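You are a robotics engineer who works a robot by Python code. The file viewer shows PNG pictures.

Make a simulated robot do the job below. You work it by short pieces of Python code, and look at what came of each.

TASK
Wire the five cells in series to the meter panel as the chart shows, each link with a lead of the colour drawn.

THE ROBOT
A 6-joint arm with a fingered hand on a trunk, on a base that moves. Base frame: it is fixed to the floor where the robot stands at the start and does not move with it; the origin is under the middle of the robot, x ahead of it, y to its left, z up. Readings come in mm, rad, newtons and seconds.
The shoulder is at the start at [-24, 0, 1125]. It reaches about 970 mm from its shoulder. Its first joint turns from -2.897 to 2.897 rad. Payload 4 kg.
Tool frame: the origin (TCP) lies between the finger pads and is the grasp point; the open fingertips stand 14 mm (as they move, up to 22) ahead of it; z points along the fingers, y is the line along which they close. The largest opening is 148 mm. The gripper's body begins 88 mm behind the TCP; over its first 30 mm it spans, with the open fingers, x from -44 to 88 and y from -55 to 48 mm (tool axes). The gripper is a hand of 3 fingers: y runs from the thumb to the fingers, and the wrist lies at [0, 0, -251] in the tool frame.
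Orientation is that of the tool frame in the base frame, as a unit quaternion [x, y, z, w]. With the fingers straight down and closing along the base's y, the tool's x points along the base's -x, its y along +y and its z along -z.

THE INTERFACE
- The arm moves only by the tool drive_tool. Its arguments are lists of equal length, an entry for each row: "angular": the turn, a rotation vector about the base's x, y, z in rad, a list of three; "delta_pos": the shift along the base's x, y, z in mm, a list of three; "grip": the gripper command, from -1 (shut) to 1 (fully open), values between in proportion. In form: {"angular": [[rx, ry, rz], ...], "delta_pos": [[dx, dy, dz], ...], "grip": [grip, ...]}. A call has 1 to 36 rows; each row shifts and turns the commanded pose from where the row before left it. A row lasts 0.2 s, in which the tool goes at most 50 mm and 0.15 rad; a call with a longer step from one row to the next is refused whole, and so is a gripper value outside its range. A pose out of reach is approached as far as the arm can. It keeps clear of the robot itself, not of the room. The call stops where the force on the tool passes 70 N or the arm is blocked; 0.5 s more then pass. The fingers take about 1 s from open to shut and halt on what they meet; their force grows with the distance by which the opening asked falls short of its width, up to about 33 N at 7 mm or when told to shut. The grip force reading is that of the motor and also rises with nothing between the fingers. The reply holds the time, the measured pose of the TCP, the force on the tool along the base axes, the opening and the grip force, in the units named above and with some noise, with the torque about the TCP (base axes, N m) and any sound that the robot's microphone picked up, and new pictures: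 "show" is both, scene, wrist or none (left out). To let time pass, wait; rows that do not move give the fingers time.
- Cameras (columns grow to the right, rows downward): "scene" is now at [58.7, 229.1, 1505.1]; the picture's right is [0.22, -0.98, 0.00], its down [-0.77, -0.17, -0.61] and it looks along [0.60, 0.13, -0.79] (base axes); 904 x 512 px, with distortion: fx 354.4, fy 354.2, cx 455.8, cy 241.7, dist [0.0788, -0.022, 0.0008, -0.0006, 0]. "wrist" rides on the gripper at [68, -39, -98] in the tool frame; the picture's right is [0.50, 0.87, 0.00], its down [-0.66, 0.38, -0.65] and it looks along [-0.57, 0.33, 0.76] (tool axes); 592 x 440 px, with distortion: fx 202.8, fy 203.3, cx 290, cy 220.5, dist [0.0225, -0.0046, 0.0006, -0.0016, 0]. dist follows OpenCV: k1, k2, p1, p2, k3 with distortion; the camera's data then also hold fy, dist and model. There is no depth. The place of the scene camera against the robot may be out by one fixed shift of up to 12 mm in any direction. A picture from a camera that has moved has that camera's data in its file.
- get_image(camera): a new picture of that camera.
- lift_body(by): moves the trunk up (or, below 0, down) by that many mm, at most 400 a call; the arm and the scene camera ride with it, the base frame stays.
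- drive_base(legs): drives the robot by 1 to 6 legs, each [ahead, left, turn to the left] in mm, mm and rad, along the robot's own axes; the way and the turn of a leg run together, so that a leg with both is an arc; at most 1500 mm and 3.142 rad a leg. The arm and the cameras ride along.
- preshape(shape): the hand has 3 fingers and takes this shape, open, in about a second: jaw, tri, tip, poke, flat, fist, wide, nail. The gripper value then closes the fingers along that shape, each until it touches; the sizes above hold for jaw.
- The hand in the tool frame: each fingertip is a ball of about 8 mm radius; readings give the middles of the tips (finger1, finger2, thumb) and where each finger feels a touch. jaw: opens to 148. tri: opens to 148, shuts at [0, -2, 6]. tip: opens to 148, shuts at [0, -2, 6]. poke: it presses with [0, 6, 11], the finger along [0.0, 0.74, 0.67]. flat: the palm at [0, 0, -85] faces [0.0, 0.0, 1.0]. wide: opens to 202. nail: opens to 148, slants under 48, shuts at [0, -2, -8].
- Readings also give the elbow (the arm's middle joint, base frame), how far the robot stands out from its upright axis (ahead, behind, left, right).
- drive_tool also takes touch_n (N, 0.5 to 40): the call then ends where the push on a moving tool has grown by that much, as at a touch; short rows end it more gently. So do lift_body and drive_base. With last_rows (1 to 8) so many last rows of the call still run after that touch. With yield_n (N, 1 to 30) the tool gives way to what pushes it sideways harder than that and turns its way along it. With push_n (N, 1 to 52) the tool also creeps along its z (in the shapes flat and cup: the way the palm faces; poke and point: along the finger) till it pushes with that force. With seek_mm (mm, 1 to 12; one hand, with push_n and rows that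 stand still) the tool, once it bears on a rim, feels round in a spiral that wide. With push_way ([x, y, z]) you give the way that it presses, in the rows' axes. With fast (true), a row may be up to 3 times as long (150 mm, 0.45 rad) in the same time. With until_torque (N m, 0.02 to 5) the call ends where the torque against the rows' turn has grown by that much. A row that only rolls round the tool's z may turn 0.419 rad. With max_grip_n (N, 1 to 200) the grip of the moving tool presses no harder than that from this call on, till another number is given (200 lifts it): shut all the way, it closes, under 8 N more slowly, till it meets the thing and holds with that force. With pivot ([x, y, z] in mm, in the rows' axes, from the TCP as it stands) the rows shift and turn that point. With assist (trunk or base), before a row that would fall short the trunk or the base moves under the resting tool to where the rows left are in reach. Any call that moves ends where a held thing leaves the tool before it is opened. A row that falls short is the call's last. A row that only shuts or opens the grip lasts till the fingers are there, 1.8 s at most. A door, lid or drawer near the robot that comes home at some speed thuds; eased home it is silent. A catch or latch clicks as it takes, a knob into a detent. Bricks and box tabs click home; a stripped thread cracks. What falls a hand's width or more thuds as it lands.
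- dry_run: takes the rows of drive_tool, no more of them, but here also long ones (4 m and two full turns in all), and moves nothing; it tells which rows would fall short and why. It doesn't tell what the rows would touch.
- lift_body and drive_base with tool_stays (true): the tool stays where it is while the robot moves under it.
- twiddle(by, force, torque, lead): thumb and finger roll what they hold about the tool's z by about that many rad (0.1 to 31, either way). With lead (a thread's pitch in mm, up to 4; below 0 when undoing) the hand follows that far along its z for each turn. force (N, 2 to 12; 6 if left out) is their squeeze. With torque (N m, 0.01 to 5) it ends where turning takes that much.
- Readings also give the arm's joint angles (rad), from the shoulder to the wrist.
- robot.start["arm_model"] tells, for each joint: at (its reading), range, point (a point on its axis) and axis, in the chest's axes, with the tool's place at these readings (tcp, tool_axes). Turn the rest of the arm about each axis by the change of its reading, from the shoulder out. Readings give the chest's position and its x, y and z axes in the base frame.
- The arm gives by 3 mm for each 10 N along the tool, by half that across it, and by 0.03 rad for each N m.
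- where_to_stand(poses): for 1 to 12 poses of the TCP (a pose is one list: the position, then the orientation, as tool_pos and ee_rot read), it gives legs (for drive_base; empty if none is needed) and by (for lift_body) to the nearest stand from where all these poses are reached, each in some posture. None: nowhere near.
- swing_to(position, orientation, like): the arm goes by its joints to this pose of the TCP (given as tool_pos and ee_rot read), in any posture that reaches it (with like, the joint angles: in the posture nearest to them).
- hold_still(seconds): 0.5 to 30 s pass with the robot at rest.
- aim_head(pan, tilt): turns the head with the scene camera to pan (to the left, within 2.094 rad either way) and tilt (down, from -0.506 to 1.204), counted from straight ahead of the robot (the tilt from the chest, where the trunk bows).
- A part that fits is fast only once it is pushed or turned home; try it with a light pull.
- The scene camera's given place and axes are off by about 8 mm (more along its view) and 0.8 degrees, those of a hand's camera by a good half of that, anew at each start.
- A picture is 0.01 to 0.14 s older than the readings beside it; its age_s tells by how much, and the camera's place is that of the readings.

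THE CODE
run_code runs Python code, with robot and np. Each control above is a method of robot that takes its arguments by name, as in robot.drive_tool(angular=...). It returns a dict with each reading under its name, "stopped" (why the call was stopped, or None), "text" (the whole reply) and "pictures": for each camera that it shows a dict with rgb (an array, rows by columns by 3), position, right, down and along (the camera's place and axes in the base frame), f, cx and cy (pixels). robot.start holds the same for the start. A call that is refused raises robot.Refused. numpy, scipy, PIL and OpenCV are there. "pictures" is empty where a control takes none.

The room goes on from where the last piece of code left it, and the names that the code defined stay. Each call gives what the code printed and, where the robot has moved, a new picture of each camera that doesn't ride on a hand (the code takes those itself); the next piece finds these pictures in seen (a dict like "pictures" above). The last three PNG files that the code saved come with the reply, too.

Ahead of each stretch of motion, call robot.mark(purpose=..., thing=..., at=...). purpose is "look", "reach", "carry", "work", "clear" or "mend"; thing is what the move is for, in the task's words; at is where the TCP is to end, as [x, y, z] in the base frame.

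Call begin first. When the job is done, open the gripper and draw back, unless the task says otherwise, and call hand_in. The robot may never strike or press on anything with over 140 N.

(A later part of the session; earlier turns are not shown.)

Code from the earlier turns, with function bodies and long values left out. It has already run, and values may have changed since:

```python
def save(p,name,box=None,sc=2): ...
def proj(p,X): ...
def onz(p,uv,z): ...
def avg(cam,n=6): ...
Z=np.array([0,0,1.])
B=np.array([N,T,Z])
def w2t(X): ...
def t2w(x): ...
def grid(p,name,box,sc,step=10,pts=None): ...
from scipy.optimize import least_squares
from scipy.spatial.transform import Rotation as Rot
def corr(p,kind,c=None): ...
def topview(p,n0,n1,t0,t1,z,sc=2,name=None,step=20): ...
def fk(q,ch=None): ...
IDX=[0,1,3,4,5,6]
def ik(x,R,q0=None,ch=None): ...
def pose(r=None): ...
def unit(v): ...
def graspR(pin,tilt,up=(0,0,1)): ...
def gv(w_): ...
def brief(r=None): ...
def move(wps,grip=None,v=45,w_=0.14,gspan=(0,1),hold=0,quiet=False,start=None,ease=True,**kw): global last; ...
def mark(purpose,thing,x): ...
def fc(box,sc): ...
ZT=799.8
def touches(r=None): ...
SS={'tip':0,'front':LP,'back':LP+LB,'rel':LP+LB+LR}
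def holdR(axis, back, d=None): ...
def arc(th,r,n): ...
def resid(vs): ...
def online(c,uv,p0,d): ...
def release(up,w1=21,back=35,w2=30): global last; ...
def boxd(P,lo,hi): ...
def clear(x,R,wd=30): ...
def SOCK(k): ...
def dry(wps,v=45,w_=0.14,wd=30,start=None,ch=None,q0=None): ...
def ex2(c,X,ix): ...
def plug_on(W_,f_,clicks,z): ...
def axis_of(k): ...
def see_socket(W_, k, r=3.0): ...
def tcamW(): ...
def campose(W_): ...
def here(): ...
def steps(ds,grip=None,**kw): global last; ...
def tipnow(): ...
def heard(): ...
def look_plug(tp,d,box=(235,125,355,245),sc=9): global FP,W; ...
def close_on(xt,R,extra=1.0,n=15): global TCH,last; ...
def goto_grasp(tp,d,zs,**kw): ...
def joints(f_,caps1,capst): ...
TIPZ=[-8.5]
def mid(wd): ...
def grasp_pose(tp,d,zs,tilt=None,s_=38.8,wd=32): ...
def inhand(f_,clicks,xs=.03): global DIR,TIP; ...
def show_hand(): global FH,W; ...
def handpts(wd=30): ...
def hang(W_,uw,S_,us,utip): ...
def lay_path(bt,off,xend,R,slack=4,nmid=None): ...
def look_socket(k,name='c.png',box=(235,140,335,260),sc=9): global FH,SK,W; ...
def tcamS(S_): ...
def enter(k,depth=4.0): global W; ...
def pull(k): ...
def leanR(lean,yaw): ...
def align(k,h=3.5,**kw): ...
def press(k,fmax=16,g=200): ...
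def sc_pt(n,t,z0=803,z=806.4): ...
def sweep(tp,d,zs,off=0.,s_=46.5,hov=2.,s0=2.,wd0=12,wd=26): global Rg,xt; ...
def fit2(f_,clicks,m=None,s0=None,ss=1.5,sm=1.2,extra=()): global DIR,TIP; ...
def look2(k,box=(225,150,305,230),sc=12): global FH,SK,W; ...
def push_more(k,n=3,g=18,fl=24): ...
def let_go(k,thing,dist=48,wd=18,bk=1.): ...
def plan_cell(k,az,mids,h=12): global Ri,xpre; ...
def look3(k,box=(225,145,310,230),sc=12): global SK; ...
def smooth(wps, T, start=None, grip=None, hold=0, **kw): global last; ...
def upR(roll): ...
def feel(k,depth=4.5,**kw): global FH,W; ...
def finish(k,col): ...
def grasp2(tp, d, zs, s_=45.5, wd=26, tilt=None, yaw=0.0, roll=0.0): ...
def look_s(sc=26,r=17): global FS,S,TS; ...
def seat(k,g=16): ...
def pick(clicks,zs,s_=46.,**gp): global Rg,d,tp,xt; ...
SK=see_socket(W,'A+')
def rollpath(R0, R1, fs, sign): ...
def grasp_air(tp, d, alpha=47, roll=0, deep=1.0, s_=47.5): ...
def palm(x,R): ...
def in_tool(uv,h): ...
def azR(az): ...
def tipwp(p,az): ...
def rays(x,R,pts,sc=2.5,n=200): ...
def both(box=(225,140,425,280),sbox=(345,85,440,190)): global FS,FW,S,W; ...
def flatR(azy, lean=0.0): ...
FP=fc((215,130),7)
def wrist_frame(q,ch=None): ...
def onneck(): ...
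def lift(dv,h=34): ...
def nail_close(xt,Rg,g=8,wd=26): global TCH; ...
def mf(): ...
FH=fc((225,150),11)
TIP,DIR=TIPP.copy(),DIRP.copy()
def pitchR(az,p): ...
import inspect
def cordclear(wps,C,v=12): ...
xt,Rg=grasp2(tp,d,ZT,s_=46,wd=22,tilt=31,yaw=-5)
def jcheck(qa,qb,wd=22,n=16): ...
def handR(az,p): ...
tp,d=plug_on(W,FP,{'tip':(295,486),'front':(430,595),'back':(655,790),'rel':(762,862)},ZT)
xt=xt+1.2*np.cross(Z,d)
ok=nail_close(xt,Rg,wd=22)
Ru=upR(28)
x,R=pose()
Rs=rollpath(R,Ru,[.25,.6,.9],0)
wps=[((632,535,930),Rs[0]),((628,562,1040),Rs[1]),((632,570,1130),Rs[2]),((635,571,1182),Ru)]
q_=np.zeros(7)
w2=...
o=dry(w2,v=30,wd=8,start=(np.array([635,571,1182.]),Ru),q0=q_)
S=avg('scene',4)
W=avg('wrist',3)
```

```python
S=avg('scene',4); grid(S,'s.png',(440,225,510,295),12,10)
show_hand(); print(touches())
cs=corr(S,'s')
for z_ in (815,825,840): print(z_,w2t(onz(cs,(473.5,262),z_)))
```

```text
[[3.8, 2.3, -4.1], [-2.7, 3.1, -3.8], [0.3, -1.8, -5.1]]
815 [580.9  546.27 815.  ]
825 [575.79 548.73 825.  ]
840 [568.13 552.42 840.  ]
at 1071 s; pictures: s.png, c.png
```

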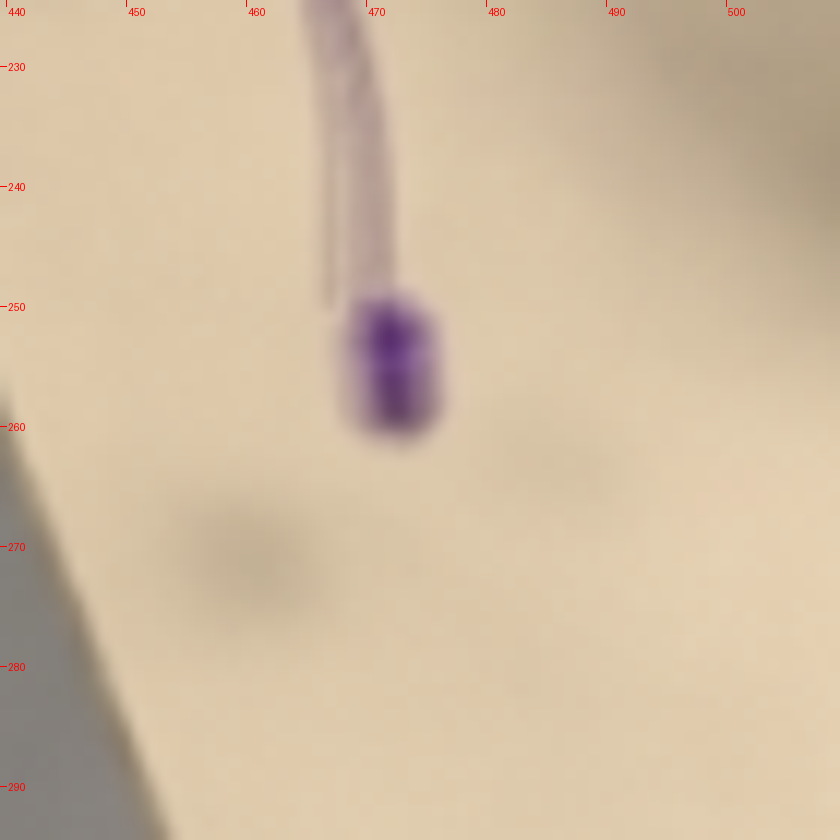

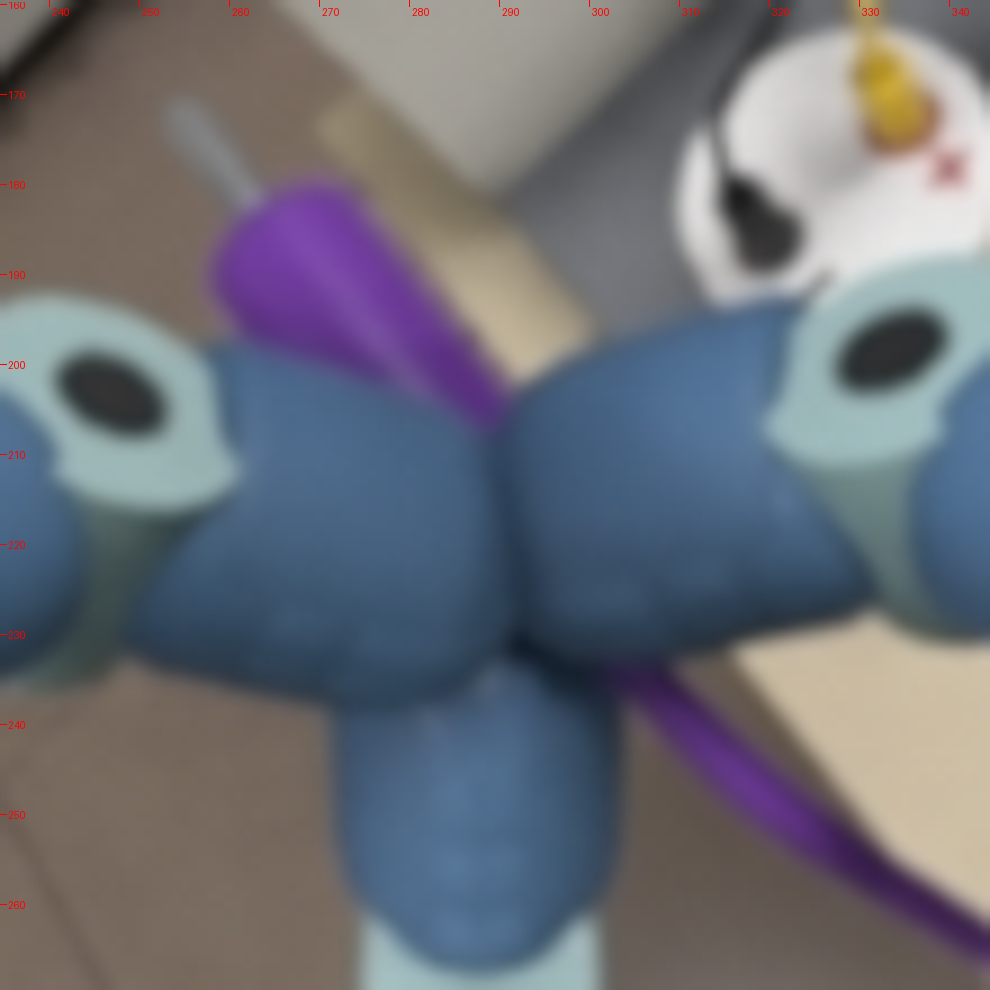

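```python
fit2(FH,{'tip':(172,104),'front':(278,240)},s0=48.3,ss=.8)
Ru=upR(28); xp=SOCK('V+')+[-9,0,0]-Ru@TIP
w2=[((645,582,1160),Ru),((666,584,1144),Ru),((714,566,1124),Ru),((772,526,1080),Ru),((818,493,1030),Ru),(xp,Ru)]
o=dry(w2,v=30,wd=8)
smooth(w2,4.2,hold=2)
look3('V+')
S=avg('scene',4); save(S,'s.png',(330,60,620,340),3)
```

```text
tip [ -0.96 -27.87  33.24] dir [-0.024, -0.637, 0.771] alpha 39.6 res [ 0.1  0.1 -0.2 -0.3 -0.  -0.1  0.1  0.1 -0.2] sd [0.69 0.36 1.06]
s 48.2
rows 11 ikerr 0.0 maxdq 0.09 chart fore/hand 199 158 q min [-0.43, -0.19, 1.87, 0.93, -0.67, 1.4] max [-0.06, 0.5, 2.32, 1.62, -0.46, 1.94] end [-0.06, 0.5, 1.87, 0.93, -0.46, 1.94]
{'panel': (35, 11, 11), 'chart': (109, 4, 10), 'table': (190, 7, 11), 'lids': (90, 7, 11), 'plugs': (28, 11, 11)}
every row is in reach
t=1078.8 x [ 839.51  485.66 1014.4 ] z [0.773, -0.295, -0.561] y [-0.634, -0.33, -0.7] F [-1.77 -0.22  0.5 ] w 3.1 gf 8.8 tips [[7.7, 2.2, -8.2], [-8.4, 2.4, -8.1], [0.4, -6.7, -9.9]] stop None
  | mean force: [-0.06, 0.2, 0.09]
  | touch: [[2.8, 1.5, -3.3], [-2.5, 3.4, -2.8], [-0.5, -2.1, -5.7]]
  | joints allow a turn about the tool's z of: [1.047, -4.887]
  | stops so far: 1
socket [ 889.93  486.71 1014.68] off [0.  0.5 0. ] [[2.8, 1.5, -3.3], [-2.5, 3.4, -2.8], [-0.5, -2.1, -5.7]]
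pred [[350.0, 319.0], [489.0, 498.0], [757.0, 842.0], [870.0, 987.0]] sock [[300.0, 253.0]] tip-SK [-6.61 -0.06  0.67]
at 1079 s; pictures: scene, c.png, s.png
```

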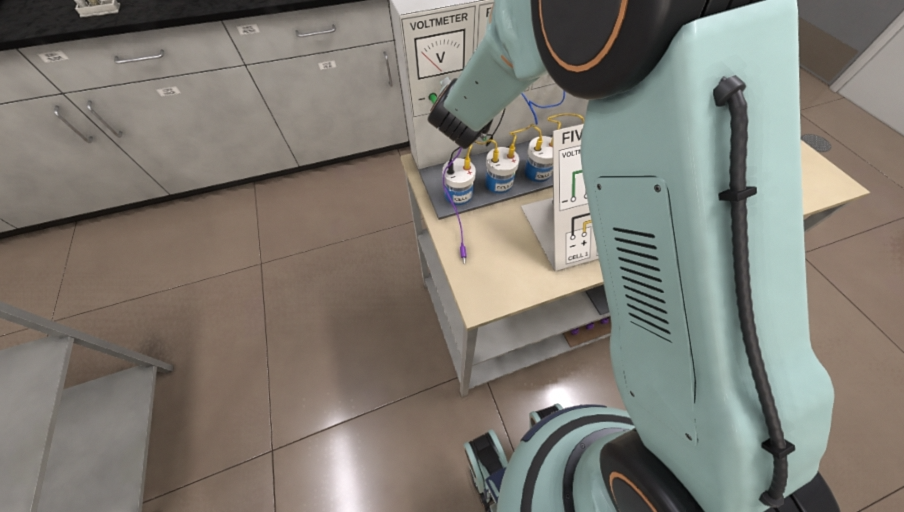

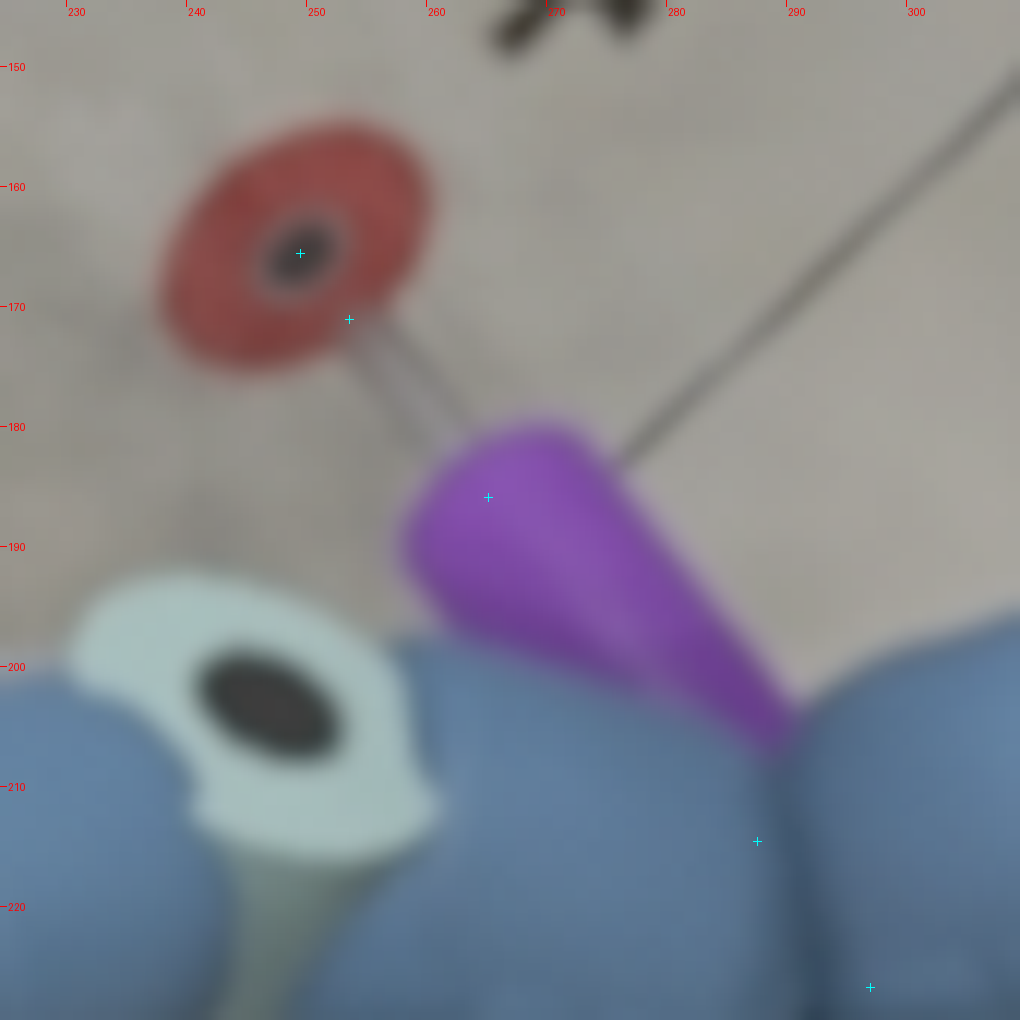

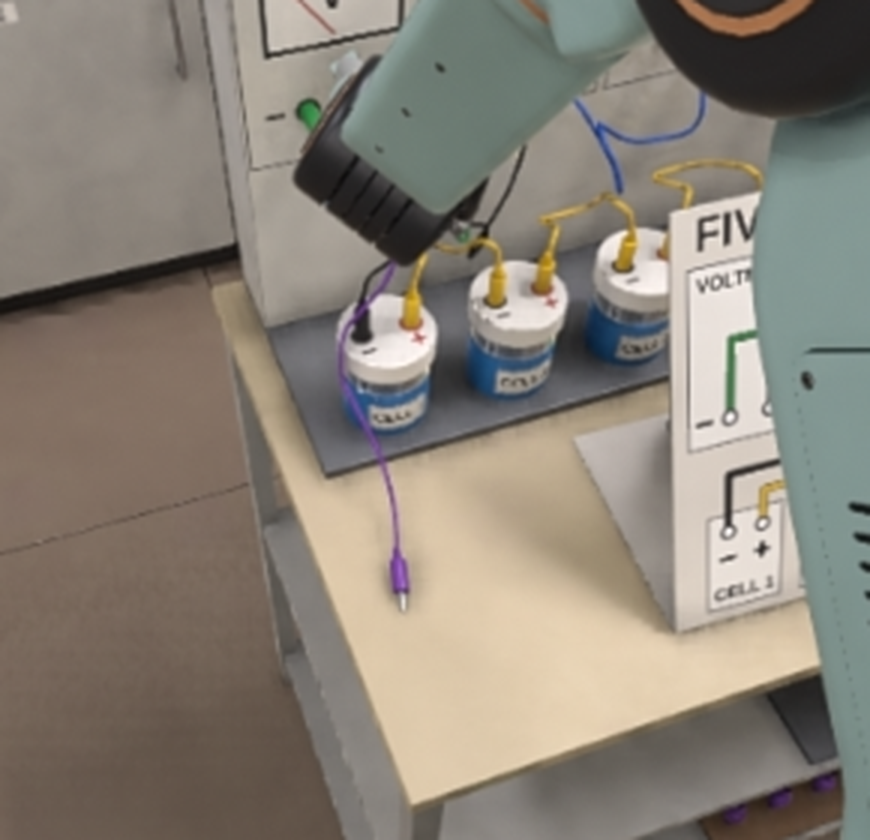

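```python
fit2(FH,{'tip':(354,322),'front':(490,496)},s0=48.3,ss=.8)
mark('work','purple lead into voltmeter +',SK+[15.5,0,0]-Ru@TIP)
feel('V+')
```

```text
tip [ -1.82 -27.45  34.76] dir [-0.039, -0.621, 0.783] alpha 38.5 res [ 0.   0.  -0.1 -0.1  0.  -0.   0.   0.  -0.1] sd [0.68 0.36 1.04]
s 48.2
lat [ 0.   -0.12  0.86] h 5.7
tip-socket [ 4.04  0.48 -1.2 ] F [-0.38 -0.82 -1.2 ] None [[3.0, 2.1, -4.9], [-3.1, 2.6, -3.7], None]
at 1081 s; pictures: scene, c.png
```

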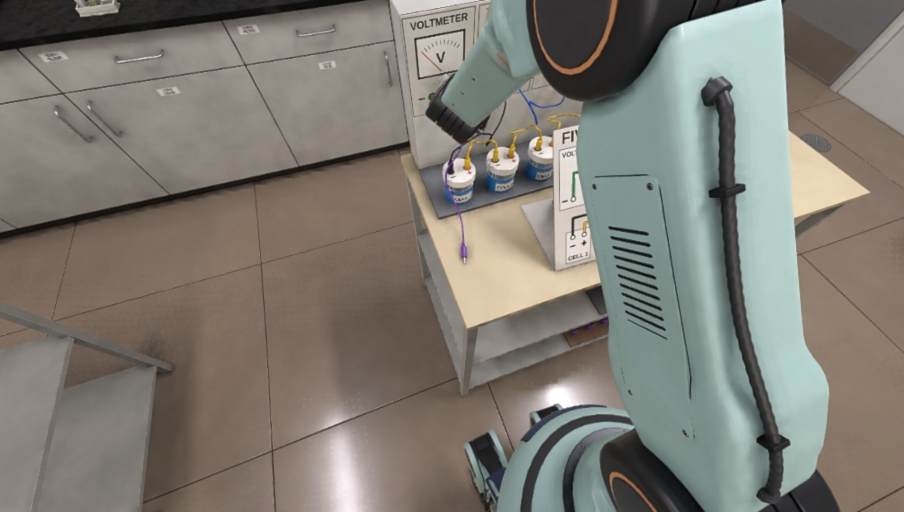

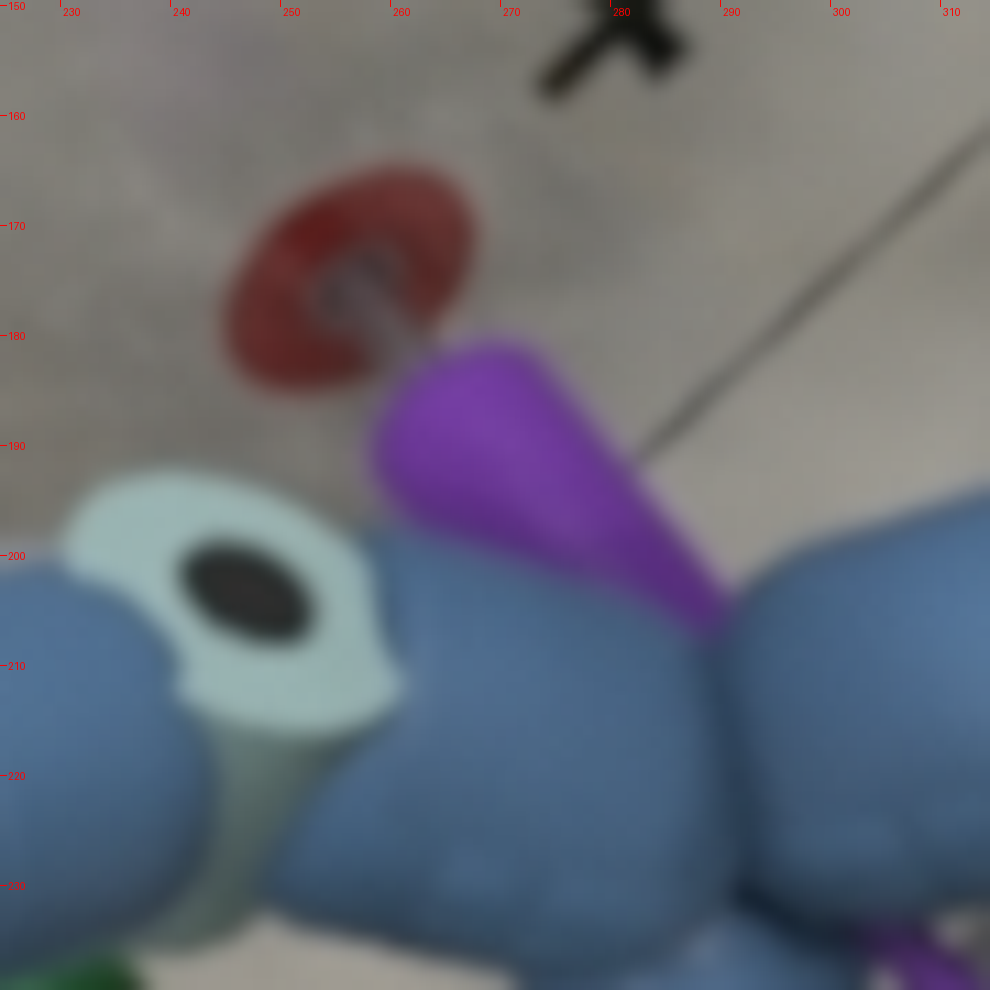

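```python
finish('V+','purple')
S=avg('scene',6); topview(corr(S,'s'),520,800,440,620,ZT+5,4,'t.png')
```

```text
depth 13.5 F [-11.2    0.82  -1.4 ] None [] [[3.3, 2.1, -4.3], [-2.9, 2.8, -2.7], None]
depth 17.7 F [-8.57  0.52 -1.5 ] ['heard: snap'] [[3.1, 3.5, -3.8], [-2.7, 3.0, -3.6], None]
snap True
pull 2.6 N, moved 1.5 []
True
at 1085 s; pictures: scene, w.png, t.png
```

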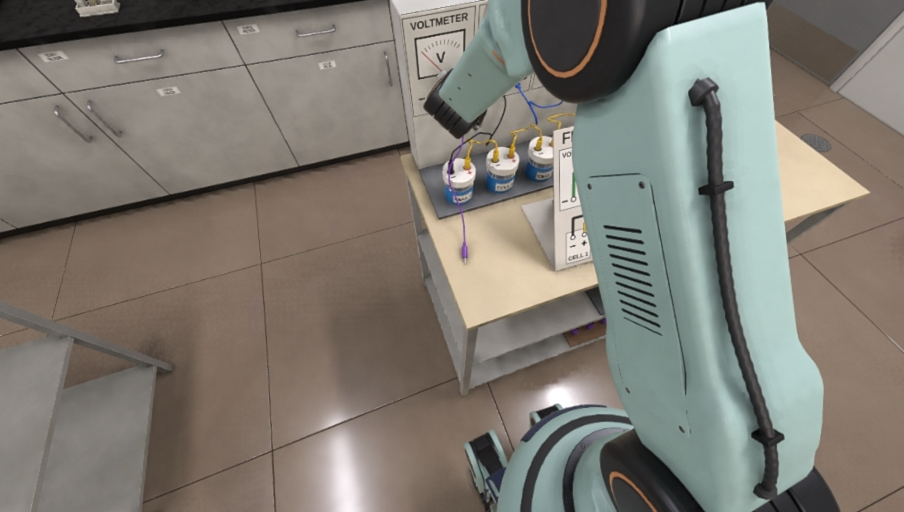

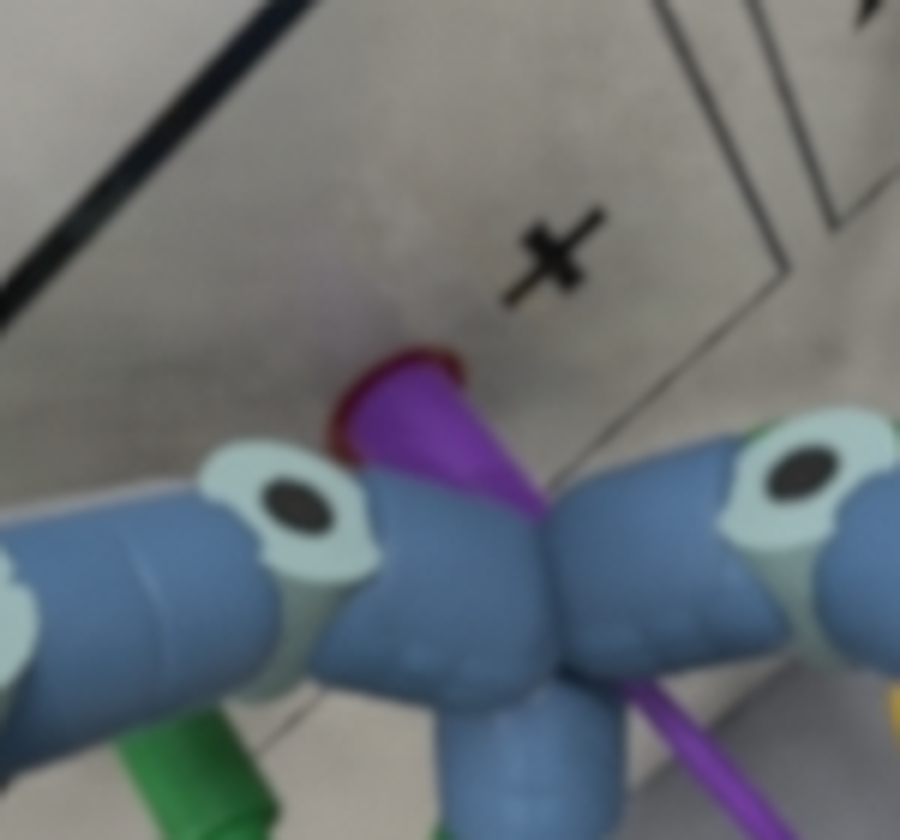

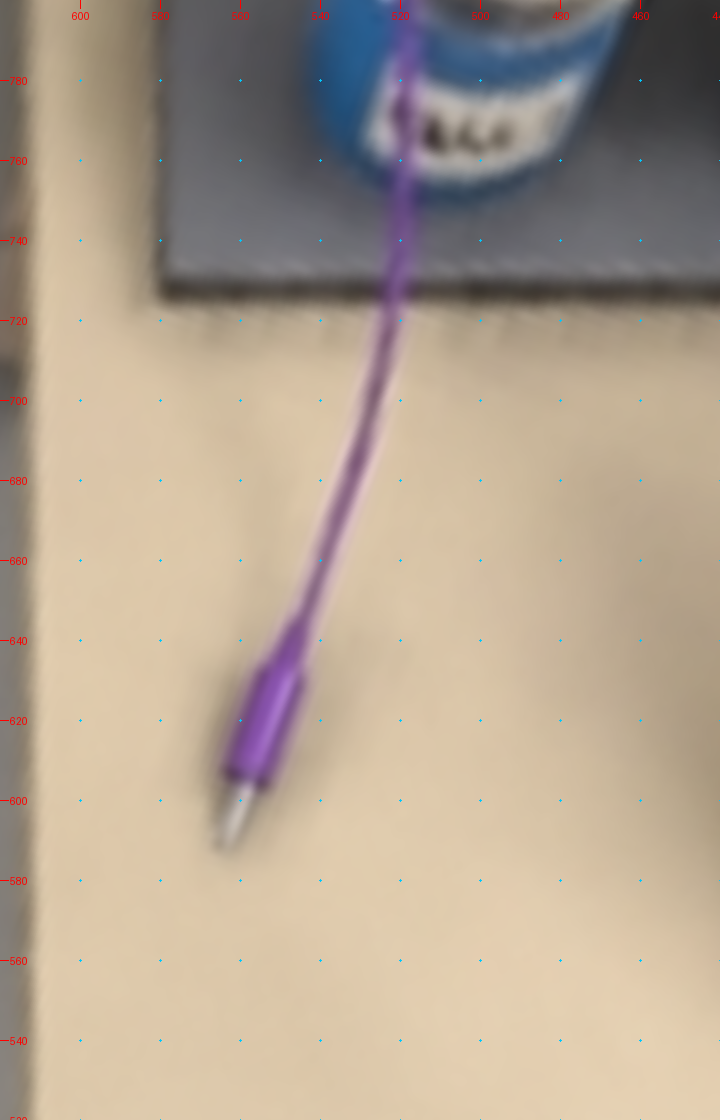

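```python
tp=np.array([589,563.7,ZT+6.4]); d=unit([-53,19,0.])
xt,Rg=grasp2(tp,d,ZT,s_=46,wd=26,tilt=31); print(xt,clear(xt,Rg,26))
x,R=pose(); dv=unit(np.array([-1.,0,0])-2*R[:,2]); xa=x+dv*75+[0,0,12]; qa,e=ik(xa,R); print(xa,qa,e)
for xb in (np.array([610,555,960.]),np.array([620,555,1020.]),np.array([600,555,900.])):
    qb,e=ik(xb,Rg,[0.09,0.7,0,1.4,0.2,1.2,0.1]); print(qb,e)
    jcheck(qa,qb,n=10)
```

```text
[619.71 552.69 806.42] {'panel': (103, 20), 'chart': (110, 20), 'table': (0, 0), 'lids': (20, 18), 'plugs': (30, 19)}
[ 794.13  501.27 1058.41] [-0.1   0.33  0.    2.01  1.03 -0.46  1.86] 3.973424408773397e-13
[0.04 0.64 0.   1.51 0.17 1.39 0.24] 1.3173649672110554e-11
0.00 [ 794.  501. 1058.] [241, 160] {'panel': 74, 'chart': 104, 'table': 230, 'lids': 130, 'plugs': 70}
0.11 [ 805.  538. 1035.] [233, 180] {'panel': 65, 'chart': 134, 'table': 208, 'lids': 108, 'plugs': 49}
0.22 [ 804.  569. 1012.] [224, 192] {'panel': 72, 'chart': 156, 'table': 189, 'lids': 93, 'plugs': 43}
0.33 [792. 594. 991.] [216, 196] {'panel': 66, 'chart': 164, 'table': 172, 'lids': 83, 'plugs': 47}
0.44 [771. 611. 972.] [209, 195] {'panel': 79, 'chart': 162, 'table': 158, 'lids': 77, 'plugs': 54}
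0.56 [743. 617. 957.] [203, 191] {'panel': 94, 'chart': 157, 'table': 148, 'lids': 75, 'plugs': 67}
0.67 [711. 614. 947.] [196, 183] {'panel': 115, 'chart': 150, 'table': 142, 'lids': 78, 'plugs': 71}
0.78 [677. 601. 944.] [191, 173] {'panel': 138, 'chart': 138, 'table': 139, 'lids': 83, 'plugs': 77}
0.89 [642. 581. 948.] [186, 161] {'panel': 125, 'chart': 119, 'table': 143, 'lids': 95, 'plugs': 90}
1.00 [610. 555. 960.] [182, 145] {'panel': 112, 'chart': 100, 'table': 155, 'lids': 111, 'plugs': 111}
[0.04 0.58 0.   1.42 0.16 1.53 0.26] 2.6187172383393424e-13
0.00 [ 794.  501. 1058.] [241, 160] {'panel': 74, 'chart': 104, 'table': 230, 'lids': 130, 'plugs': 70}
0.11 [ 808.  541. 1041.] [236, 184] {'panel': 62, 'chart': 139, 'table': 215, 'lids': 115, 'plugs': 52}
0.22 [ 809.  576. 1025.] [231, 199] {'panel': 69, 'chart': 164, 'table': 202, 'lids': 107, 'plugs': 43}
0.33 [ 798.  603. 1011.] [227, 206] {'panel': 62, 'chart': 174, 'table': 191, 'lids': 103, 'plugs': 48}
0.44 [778. 620. 999.] [225, 208] {'panel': 75, 'chart': 175, 'table': 184, 'lids': 101, 'plugs': 60}
0.56 [751. 626. 991.] [224, 206] {'panel': 87, 'chart': 173, 'table': 180, 'lids': 100, 'plugs': 76}
0.67 [719. 621. 987.] [223, 200] {'panel': 108, 'chart': 158, 'table': 181, 'lids': 103, 'plugs': 94}
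0.78 [685. 606. 990.] [224, 189] {'panel': 135, 'chart': 140, 'table': 185, 'lids': 112, 'plugs': 102}
0.89 [ 651.  583. 1001.] [226, 174] {'panel': 123, 'chart': 121, 'table': 196, 'lids': 128, 'plugs': 117}
1.00 [ 620.  555. 1020.] [228, 156] {'panel': 112, 'chart': 98, 'table': 215, 'lids': 149, 'plugs': 138}
[0.04 0.72 0.   1.56 0.17 1.26 0.22] 3.8011887488431377e-13
0.00 [ 794.  501. 1058.] [241, 160] {'panel': 74, 'chart': 104, 'table': 230, 'lids': 130, 'plugs': 70}
0.11 [ 803.  535. 1029.] [230, 177] {'panel': 66, 'chart': 130, 'table': 202, 'lids': 102, 'plugs': 46}
0.22 [800. 564. 999.] [218, 186] {'panel': 74, 'chart': 150, 'table': 176, 'lids': 79, 'plugs': 44}
0.33 [788. 587. 971.] [206, 188] {'panel': 69, 'chart': 156, 'table': 153, 'lids': 63, 'plugs': 48}
0.44 [766. 602. 946.] [195, 185] {'panel': 81, 'chart': 151, 'table': 133, 'lids': 55, 'plugs': 43}
0.56 [738. 609. 924.] [184, 178] {'panel': 99, 'chart': 141, 'table': 116, 'lids': 53, 'plugs': 46}
0.67 [705. 607. 908.] [174, 169] {'panel': 121, 'chart': 132, 'table': 103, 'lids': 53, 'plugs': 48}
0.78 [669. 597. 898.] [164, 159] {'panel': 145, 'chart': 123, 'table': 94, 'lids': 58, 'plugs': 62}
0.89 [634. 579. 895.] [155, 149] {'panel': 133, 'chart': 114, 'table': 91, 'lids': 70, 'plugs': 76}
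1.00 [600. 555. 900.] [147, 137] {'panel': 122, 'chart': 105, 'table': 95, 'lids': 86, 'plugs': 88}
at 1085 s; pictures: none, as the robot has not moved
```

```python
x,R=pose(); xa=np.array([758,512,1098.]); qa,e=ik(xa,R)
xb=np.array([612,555,975.]); qb,e=ik(xb,Rg,[0.09,0.7,0,1.4,0.2,1.2,0.1]); jcheck(qa,qb,n=8)
w0=let_go('V+','purple lead',48,wd=20,bk=1.8); move(w0,v=16)
W=avg('wrist',3); save(W,'w.png',(0,0,592,440),2); print(touches())
```

```text
0.00 [ 758.  512. 1098.] [284, 176] {'panel': 110, 'chart': 107, 'table': 269, 'lids': 170, 'plugs': 120}
0.14 [ 781.  563. 1072.] [269, 200] {'panel': 91, 'chart': 152, 'table': 245, 'lids': 149, 'plugs': 92}
0.29 [ 783.  604. 1044.] [254, 217] {'panel': 89, 'chart': 180, 'table': 221, 'lids': 134, 'plugs': 77}
0.43 [ 766.  629. 1016.] [240, 218] {'panel': 92, 'chart': 185, 'table': 199, 'lids': 121, 'plugs': 84}
0.57 [735. 637. 991.] [226, 210] {'panel': 105, 'chart': 177, 'table': 180, 'lids': 110, 'plugs': 96}
0.71 [695. 625. 973.] [214, 195] {'panel': 132, 'chart': 157, 'table': 167, 'lids': 104, 'plugs': 100}
0.86 [652. 596. 967.] [203, 174] {'panel': 132, 'chart': 130, 'table': 162, 'lids': 109, 'plugs': 102}
1.00 [612. 555. 975.] [193, 147] {'panel': 111, 'chart': 99, 'table': 170, 'lids': 121, 'plugs': 116}
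t=1088.1 x [ 816.99  495.2  1034.2 ] z [0.774, -0.292, -0.563] y [-0.633, -0.33, -0.7] F [-0.13  1.13  0.1 ] w 19.4 gf 0.0 tips [[15.0, 8.6, -8.2], [-15.7, 9.5, -7.8], [-0.2, -17.6, -8.6]] stop None
  | joints allow a turn about the tool's z of: [1.047, -4.887]
  | stops so far: 1
[None, None, None]
at 1088 s; pictures: scene, w.png
```

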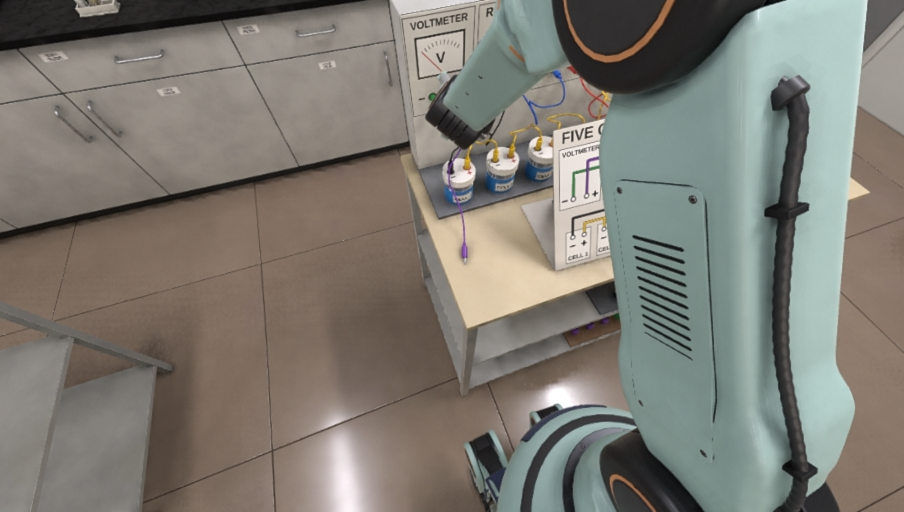

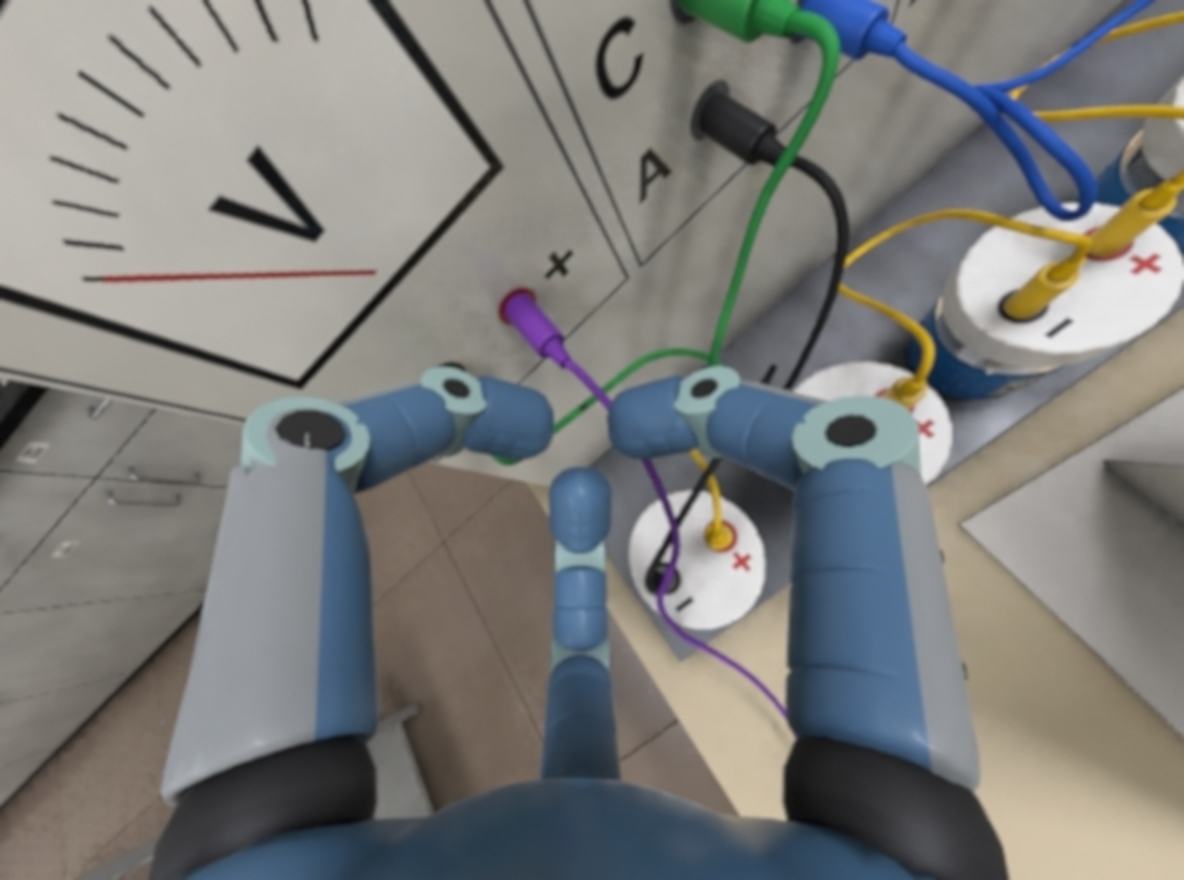

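```python
x,R=pose(); xa=np.array([775,508,1085.]); qa,e=ik(xa,R)
_,Rb,_=fk(qa*.45+qb*.55); xb=np.array([680,556,1040.]); qm,e=ik(xb,Rb,qa*.45+qb*.55); print(qm,e); jcheck(qa,qm,n=7)
Rs=rollpath(Rb,Rg,[.55],0)
wd_=[((628,556,975),Rs[0]),((606,556,900),Rg),(xt+[-4,1,45],Rg),(xt+[0,0,11],Rg)]
o=dry(wd_,v=40,w_=.13,wd=26,start=(xb,Rb),q0=qm)
```

```text
[0.13 0.24 0.   1.92 0.63 0.69 0.78] 2.6131047529348493e-13
0.00 [ 775.  508. 1085.] [268, 169] {'panel': 94, 'chart': 105, 'table': 256, 'lids': 156, 'plugs': 99}
0.17 [ 779.  525. 1074.] [258, 173] {'panel': 91, 'chart': 121, 'table': 247, 'lids': 147, 'plugs': 93}
0.33 [ 774.  541. 1065.] [249, 175] {'panel': 99, 'chart': 134, 'table': 239, 'lids': 140, 'plugs': 92}
0.50 [ 761.  552. 1055.] [242, 173] {'panel': 110, 'chart': 137, 'table': 233, 'lids': 136, 'plugs': 94}
0.67 [ 740.  559. 1048.] [236, 168] {'panel': 116, 'chart': 131, 'table': 229, 'lids': 136, 'plugs': 101}
0.83 [ 713.  560. 1042.] [232, 160] {'panel': 133, 'chart': 123, 'table': 228, 'lids': 141, 'plugs': 115}
1.00 [ 680.  556. 1040.] [230, 152] {'panel': 159, 'chart': 113, 'table': 229, 'lids': 151, 'plugs': 129}
roll -51 tilt 46
rows 13 ikerr 0.0 maxdq 0.09 chart fore/hand 131 133 q min [0.03, 0.24, 1.43, 0.17, 0.69, 0.2] max [0.13, 0.92, 1.92, 0.63, 1.26, 0.78] end [0.04, 0.92, 1.43, 0.18, 1.19, 0.2]
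{'panel': (103, 20, 13), 'chart': (91, 9, 7), 'table': (11, 0, 13), 'lids': (25, 17, 13), 'plugs': (36, 19, 13)}
at 1088 s; pictures: none, as the robot has not moved
```

```python
mark('reach','purple lead',xt)
move([(x+[-20,6,22],R),(xa,R)],v=28,grip=gv(26),quiet=True)
last=robot.swing_to(position=t2w(xb).tolist(),orientation=Rot.from_matrix(B.T@Rb).as_quat().tolist(),like=qm.tolist()); brief(); print(last['joint angles'])
o=dry(wd_,v=40,w_=.13,wd=26)
assert o[:,0].max()<1 and not any(touches())
move(wd_,v=36,w_=.125,hold=2)
look_plug(tp,d,(225,125,345,245),8)
save(W,'w.png',(0,0,592,440),2)
```

```text
t=1091.1 x [ 680.4   555.36 1039.9 ] z [0.292, 0.329, -0.898] y [0.253, -0.932, -0.259] F [ 0.41 -0.48  0.7 ] w 24.9 gf 0.0 tips [[18.2, 9.5, -7.5], [-17.8, 9.9, -8.3], [-0.1, -21.4, -8.0]] stop None
  | stops so far: 1
[0.133, 0.239, 0.0, 1.922, 0.637, 0.688, 0.766]
rows 13 ikerr 0.0 maxdq 0.09 chart fore/hand 131 133 q min [0.03, 0.24, 1.43, 0.17, 0.69, 0.2] max [0.13, 0.92, 1.92, 0.64, 1.26, 0.76] end [0.04, 0.92, 1.43, 0.18, 1.19, 0.2]
{'panel': (103, 20, 13), 'chart': (91, 9, 7), 'table': (11, 0, 13), 'lids': (25, 17, 13), 'plugs': (36, 19, 13)}
every row is in reach
t=1094.5 x [618.47 554.05 816.4 ] z [-0.483, 0.17, -0.859] y [0.807, -0.292, -0.513] F [-0.17  0.1  -0.4 ] w 24.9 gf 0.0 tips [[18.2, 9.5, -7.5], [-17.8, 9.9, -8.3], [-0.1, -21.4, -8.0]] stop None
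  | mean force: [-0.02, 0.26, -0.52]
  | joints allow a turn about the tool's z of: [2.793, -3.142]
  | stops so far: 1
pred {'tip': [290.0, 444.0], 'front': [428.0, 565.0], 'back': [672.0, 778.0], 'rel': [766.0, 861.0]}
at 1095 s; pictures: scene, c.png, w.png
```

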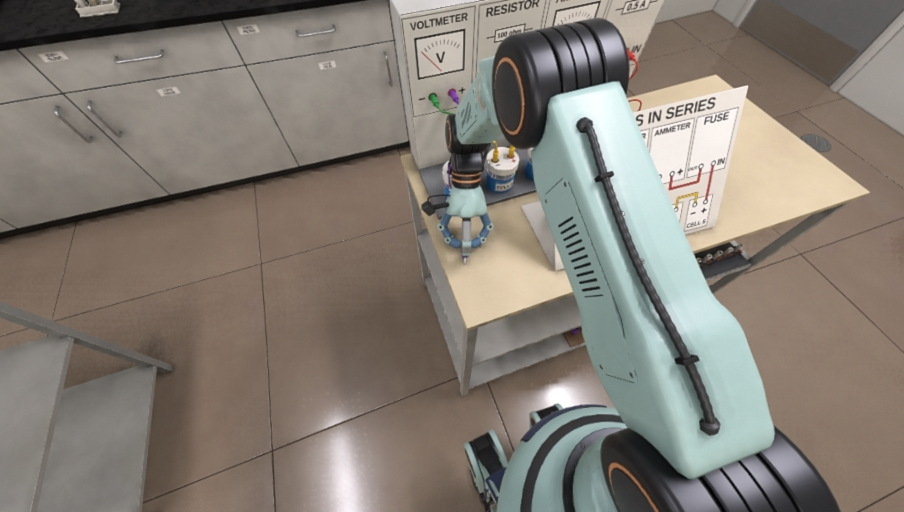

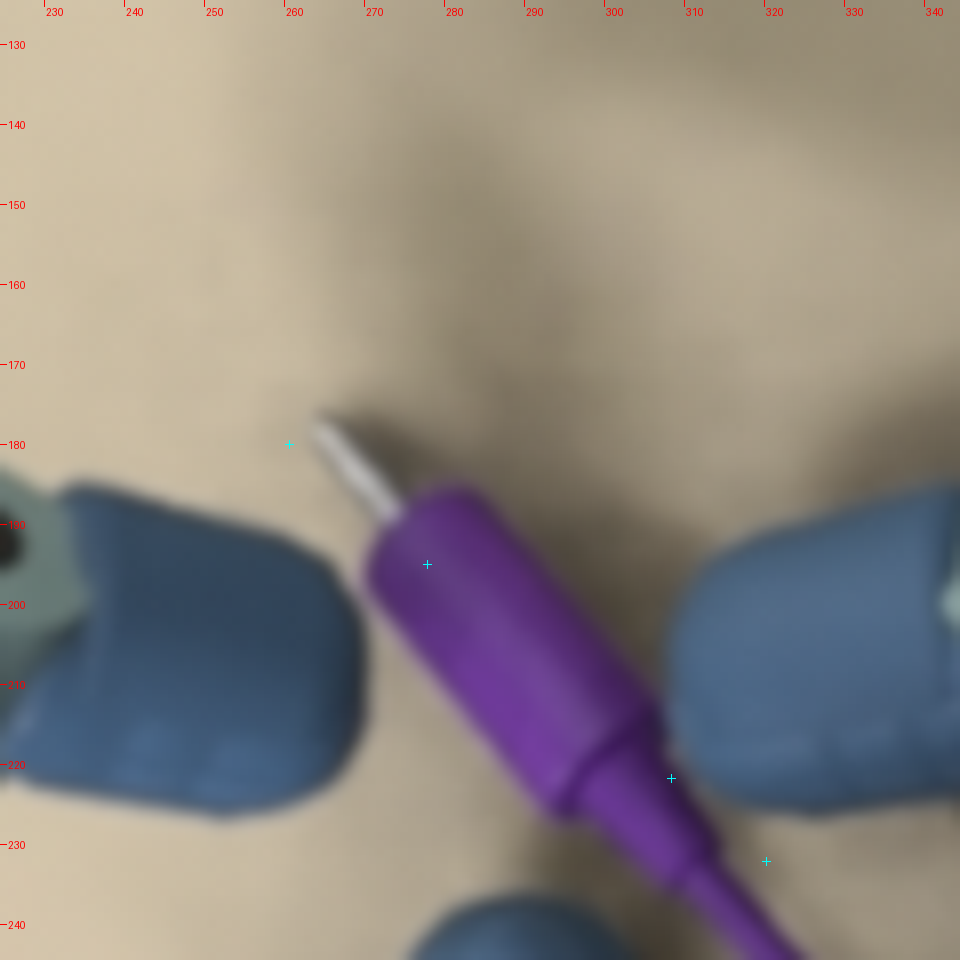

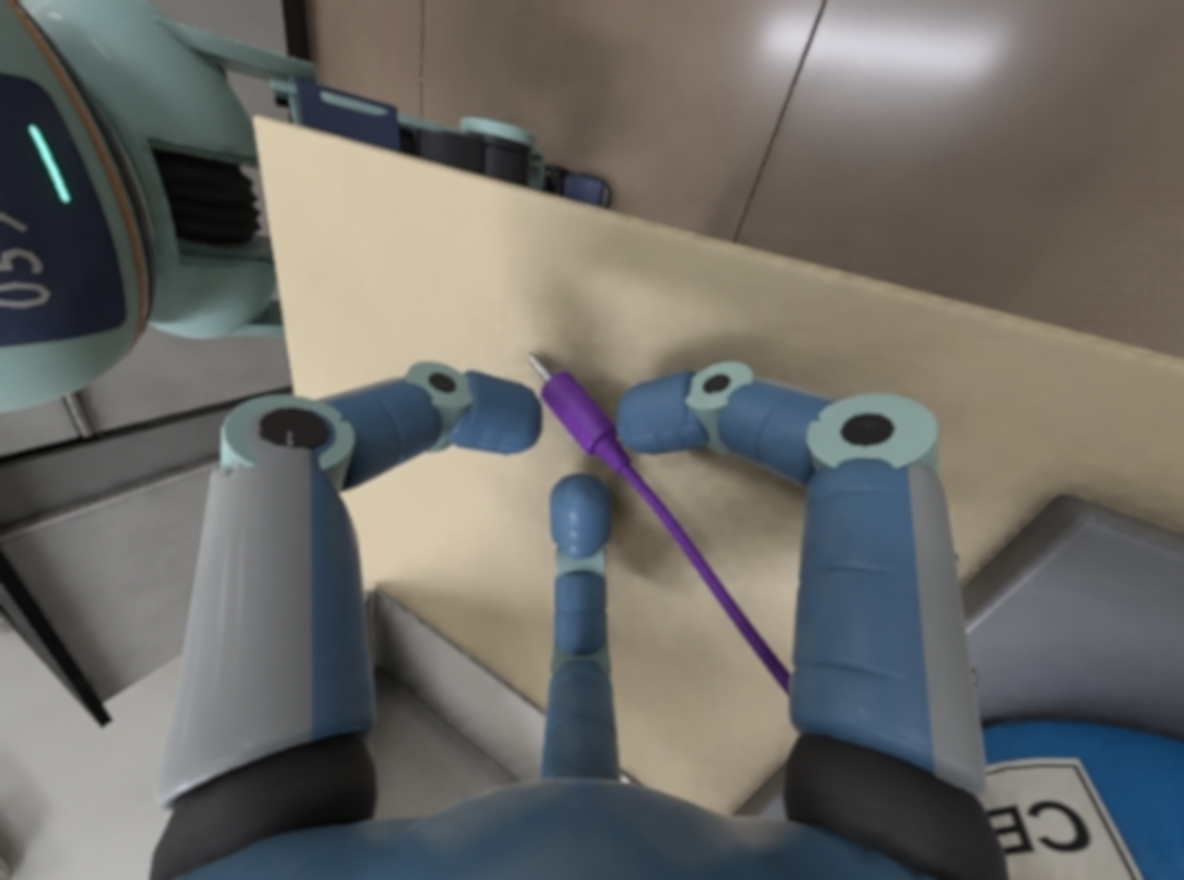

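```python
cw=corr(W,'w'); cs=corr(S,'s')
cl={'tip':(316,418),'front':(428,540),'back':(610,762),'rel':(698,872)}
sc_={'tip':proj(cs,t2w([588,564.3,ZT+5]))[0],'rel':proj(cs,t2w([643,545.5,ZT+5]))[0]}
def model(v):
    a,p=v[2],v[3]; dd=np.array([np.cos(a)*np.cos(p),np.sin(a)*np.cos(p),-np.sin(p)])
    zf=max(ZT+6.4*np.cos(p),ZT+2+14*np.sin(p)); fr=np.array([v[0],v[1],zf]); return fr+15.5*dd,dd
for ws in (0,1):
    def res(v):
        t_,dd=model(v); r=[(proj(cw,t2w(t_-dd*SS[k]))[0]-FP(*a))/.6 for k,a in cl.items()]
        r+=[ws*(proj(cs,t2w(t_-dd*SS[k]+[v[4],v[5],0]))[0]-a)/.5 for k,a in sc_.items()]+[v[4:6]/3]
        return np.concatenate(r)
    s_=least_squares(res,[603,558,2.8,.15,0,0]); t_,dd=model(s_.x); print(ws,t_,dd,np.degrees(s_.x[2:4]),s_.x[4:],np.round(s_.fun,1), 'neck',t_-46*dd)
```

```text
0 [588.67 564.83 801.29] [-0.9   0.27 -0.34] [163.42  20.  ] [0. 0.] [ 1.   0.1 -1.6 -0.6  0.9  1.4 -0.3 -1.  -0.   0.  -0.  -0.   0.   0. ] neck [630.1  552.5  817.02]
1 [588.55 564.91 801.3 ] [-0.9   0.28 -0.33] [162.94  19.39] [ 0.32 -1.42] [ 0.8 -0.2 -1.7 -0.6  1.   1.6 -0.2 -0.8  0.3  0.7 -0.5 -0.6  0.1 -0.5] neck [630.04 552.18 816.57]
at 1095 s; pictures: none, as the robot has not moved
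```

```python
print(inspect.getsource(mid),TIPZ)
def air_target(t_,dd,R,wd=26,s0=46.):
    return t_-s0*dd-R@np.array([0,(wd/2+8)/2+.3,-6.5])
R2=graspR(unit([dd[0],dd[1],0]),np.radians(31)); xt=air_target(t_,dd,R2); x,R=here(); print(xt-x,np.degrees(Rot.from_matrix(R2@R.T).magnitude()))
Rg=R2; move([(xt,Rg)],v=3,w_=.03,start=(x,R),quiet=True,ease=False,hold=1)
print(here()[0]-xt,touches()); look_plug(t_,dd,(225,125,345,245),8)
```

```text
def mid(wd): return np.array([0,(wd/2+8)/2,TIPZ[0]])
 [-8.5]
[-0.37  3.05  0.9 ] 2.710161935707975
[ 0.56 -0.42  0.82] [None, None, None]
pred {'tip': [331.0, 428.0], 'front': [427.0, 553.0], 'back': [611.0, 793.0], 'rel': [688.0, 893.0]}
at 1095 s; pictures: scene, c.png
```

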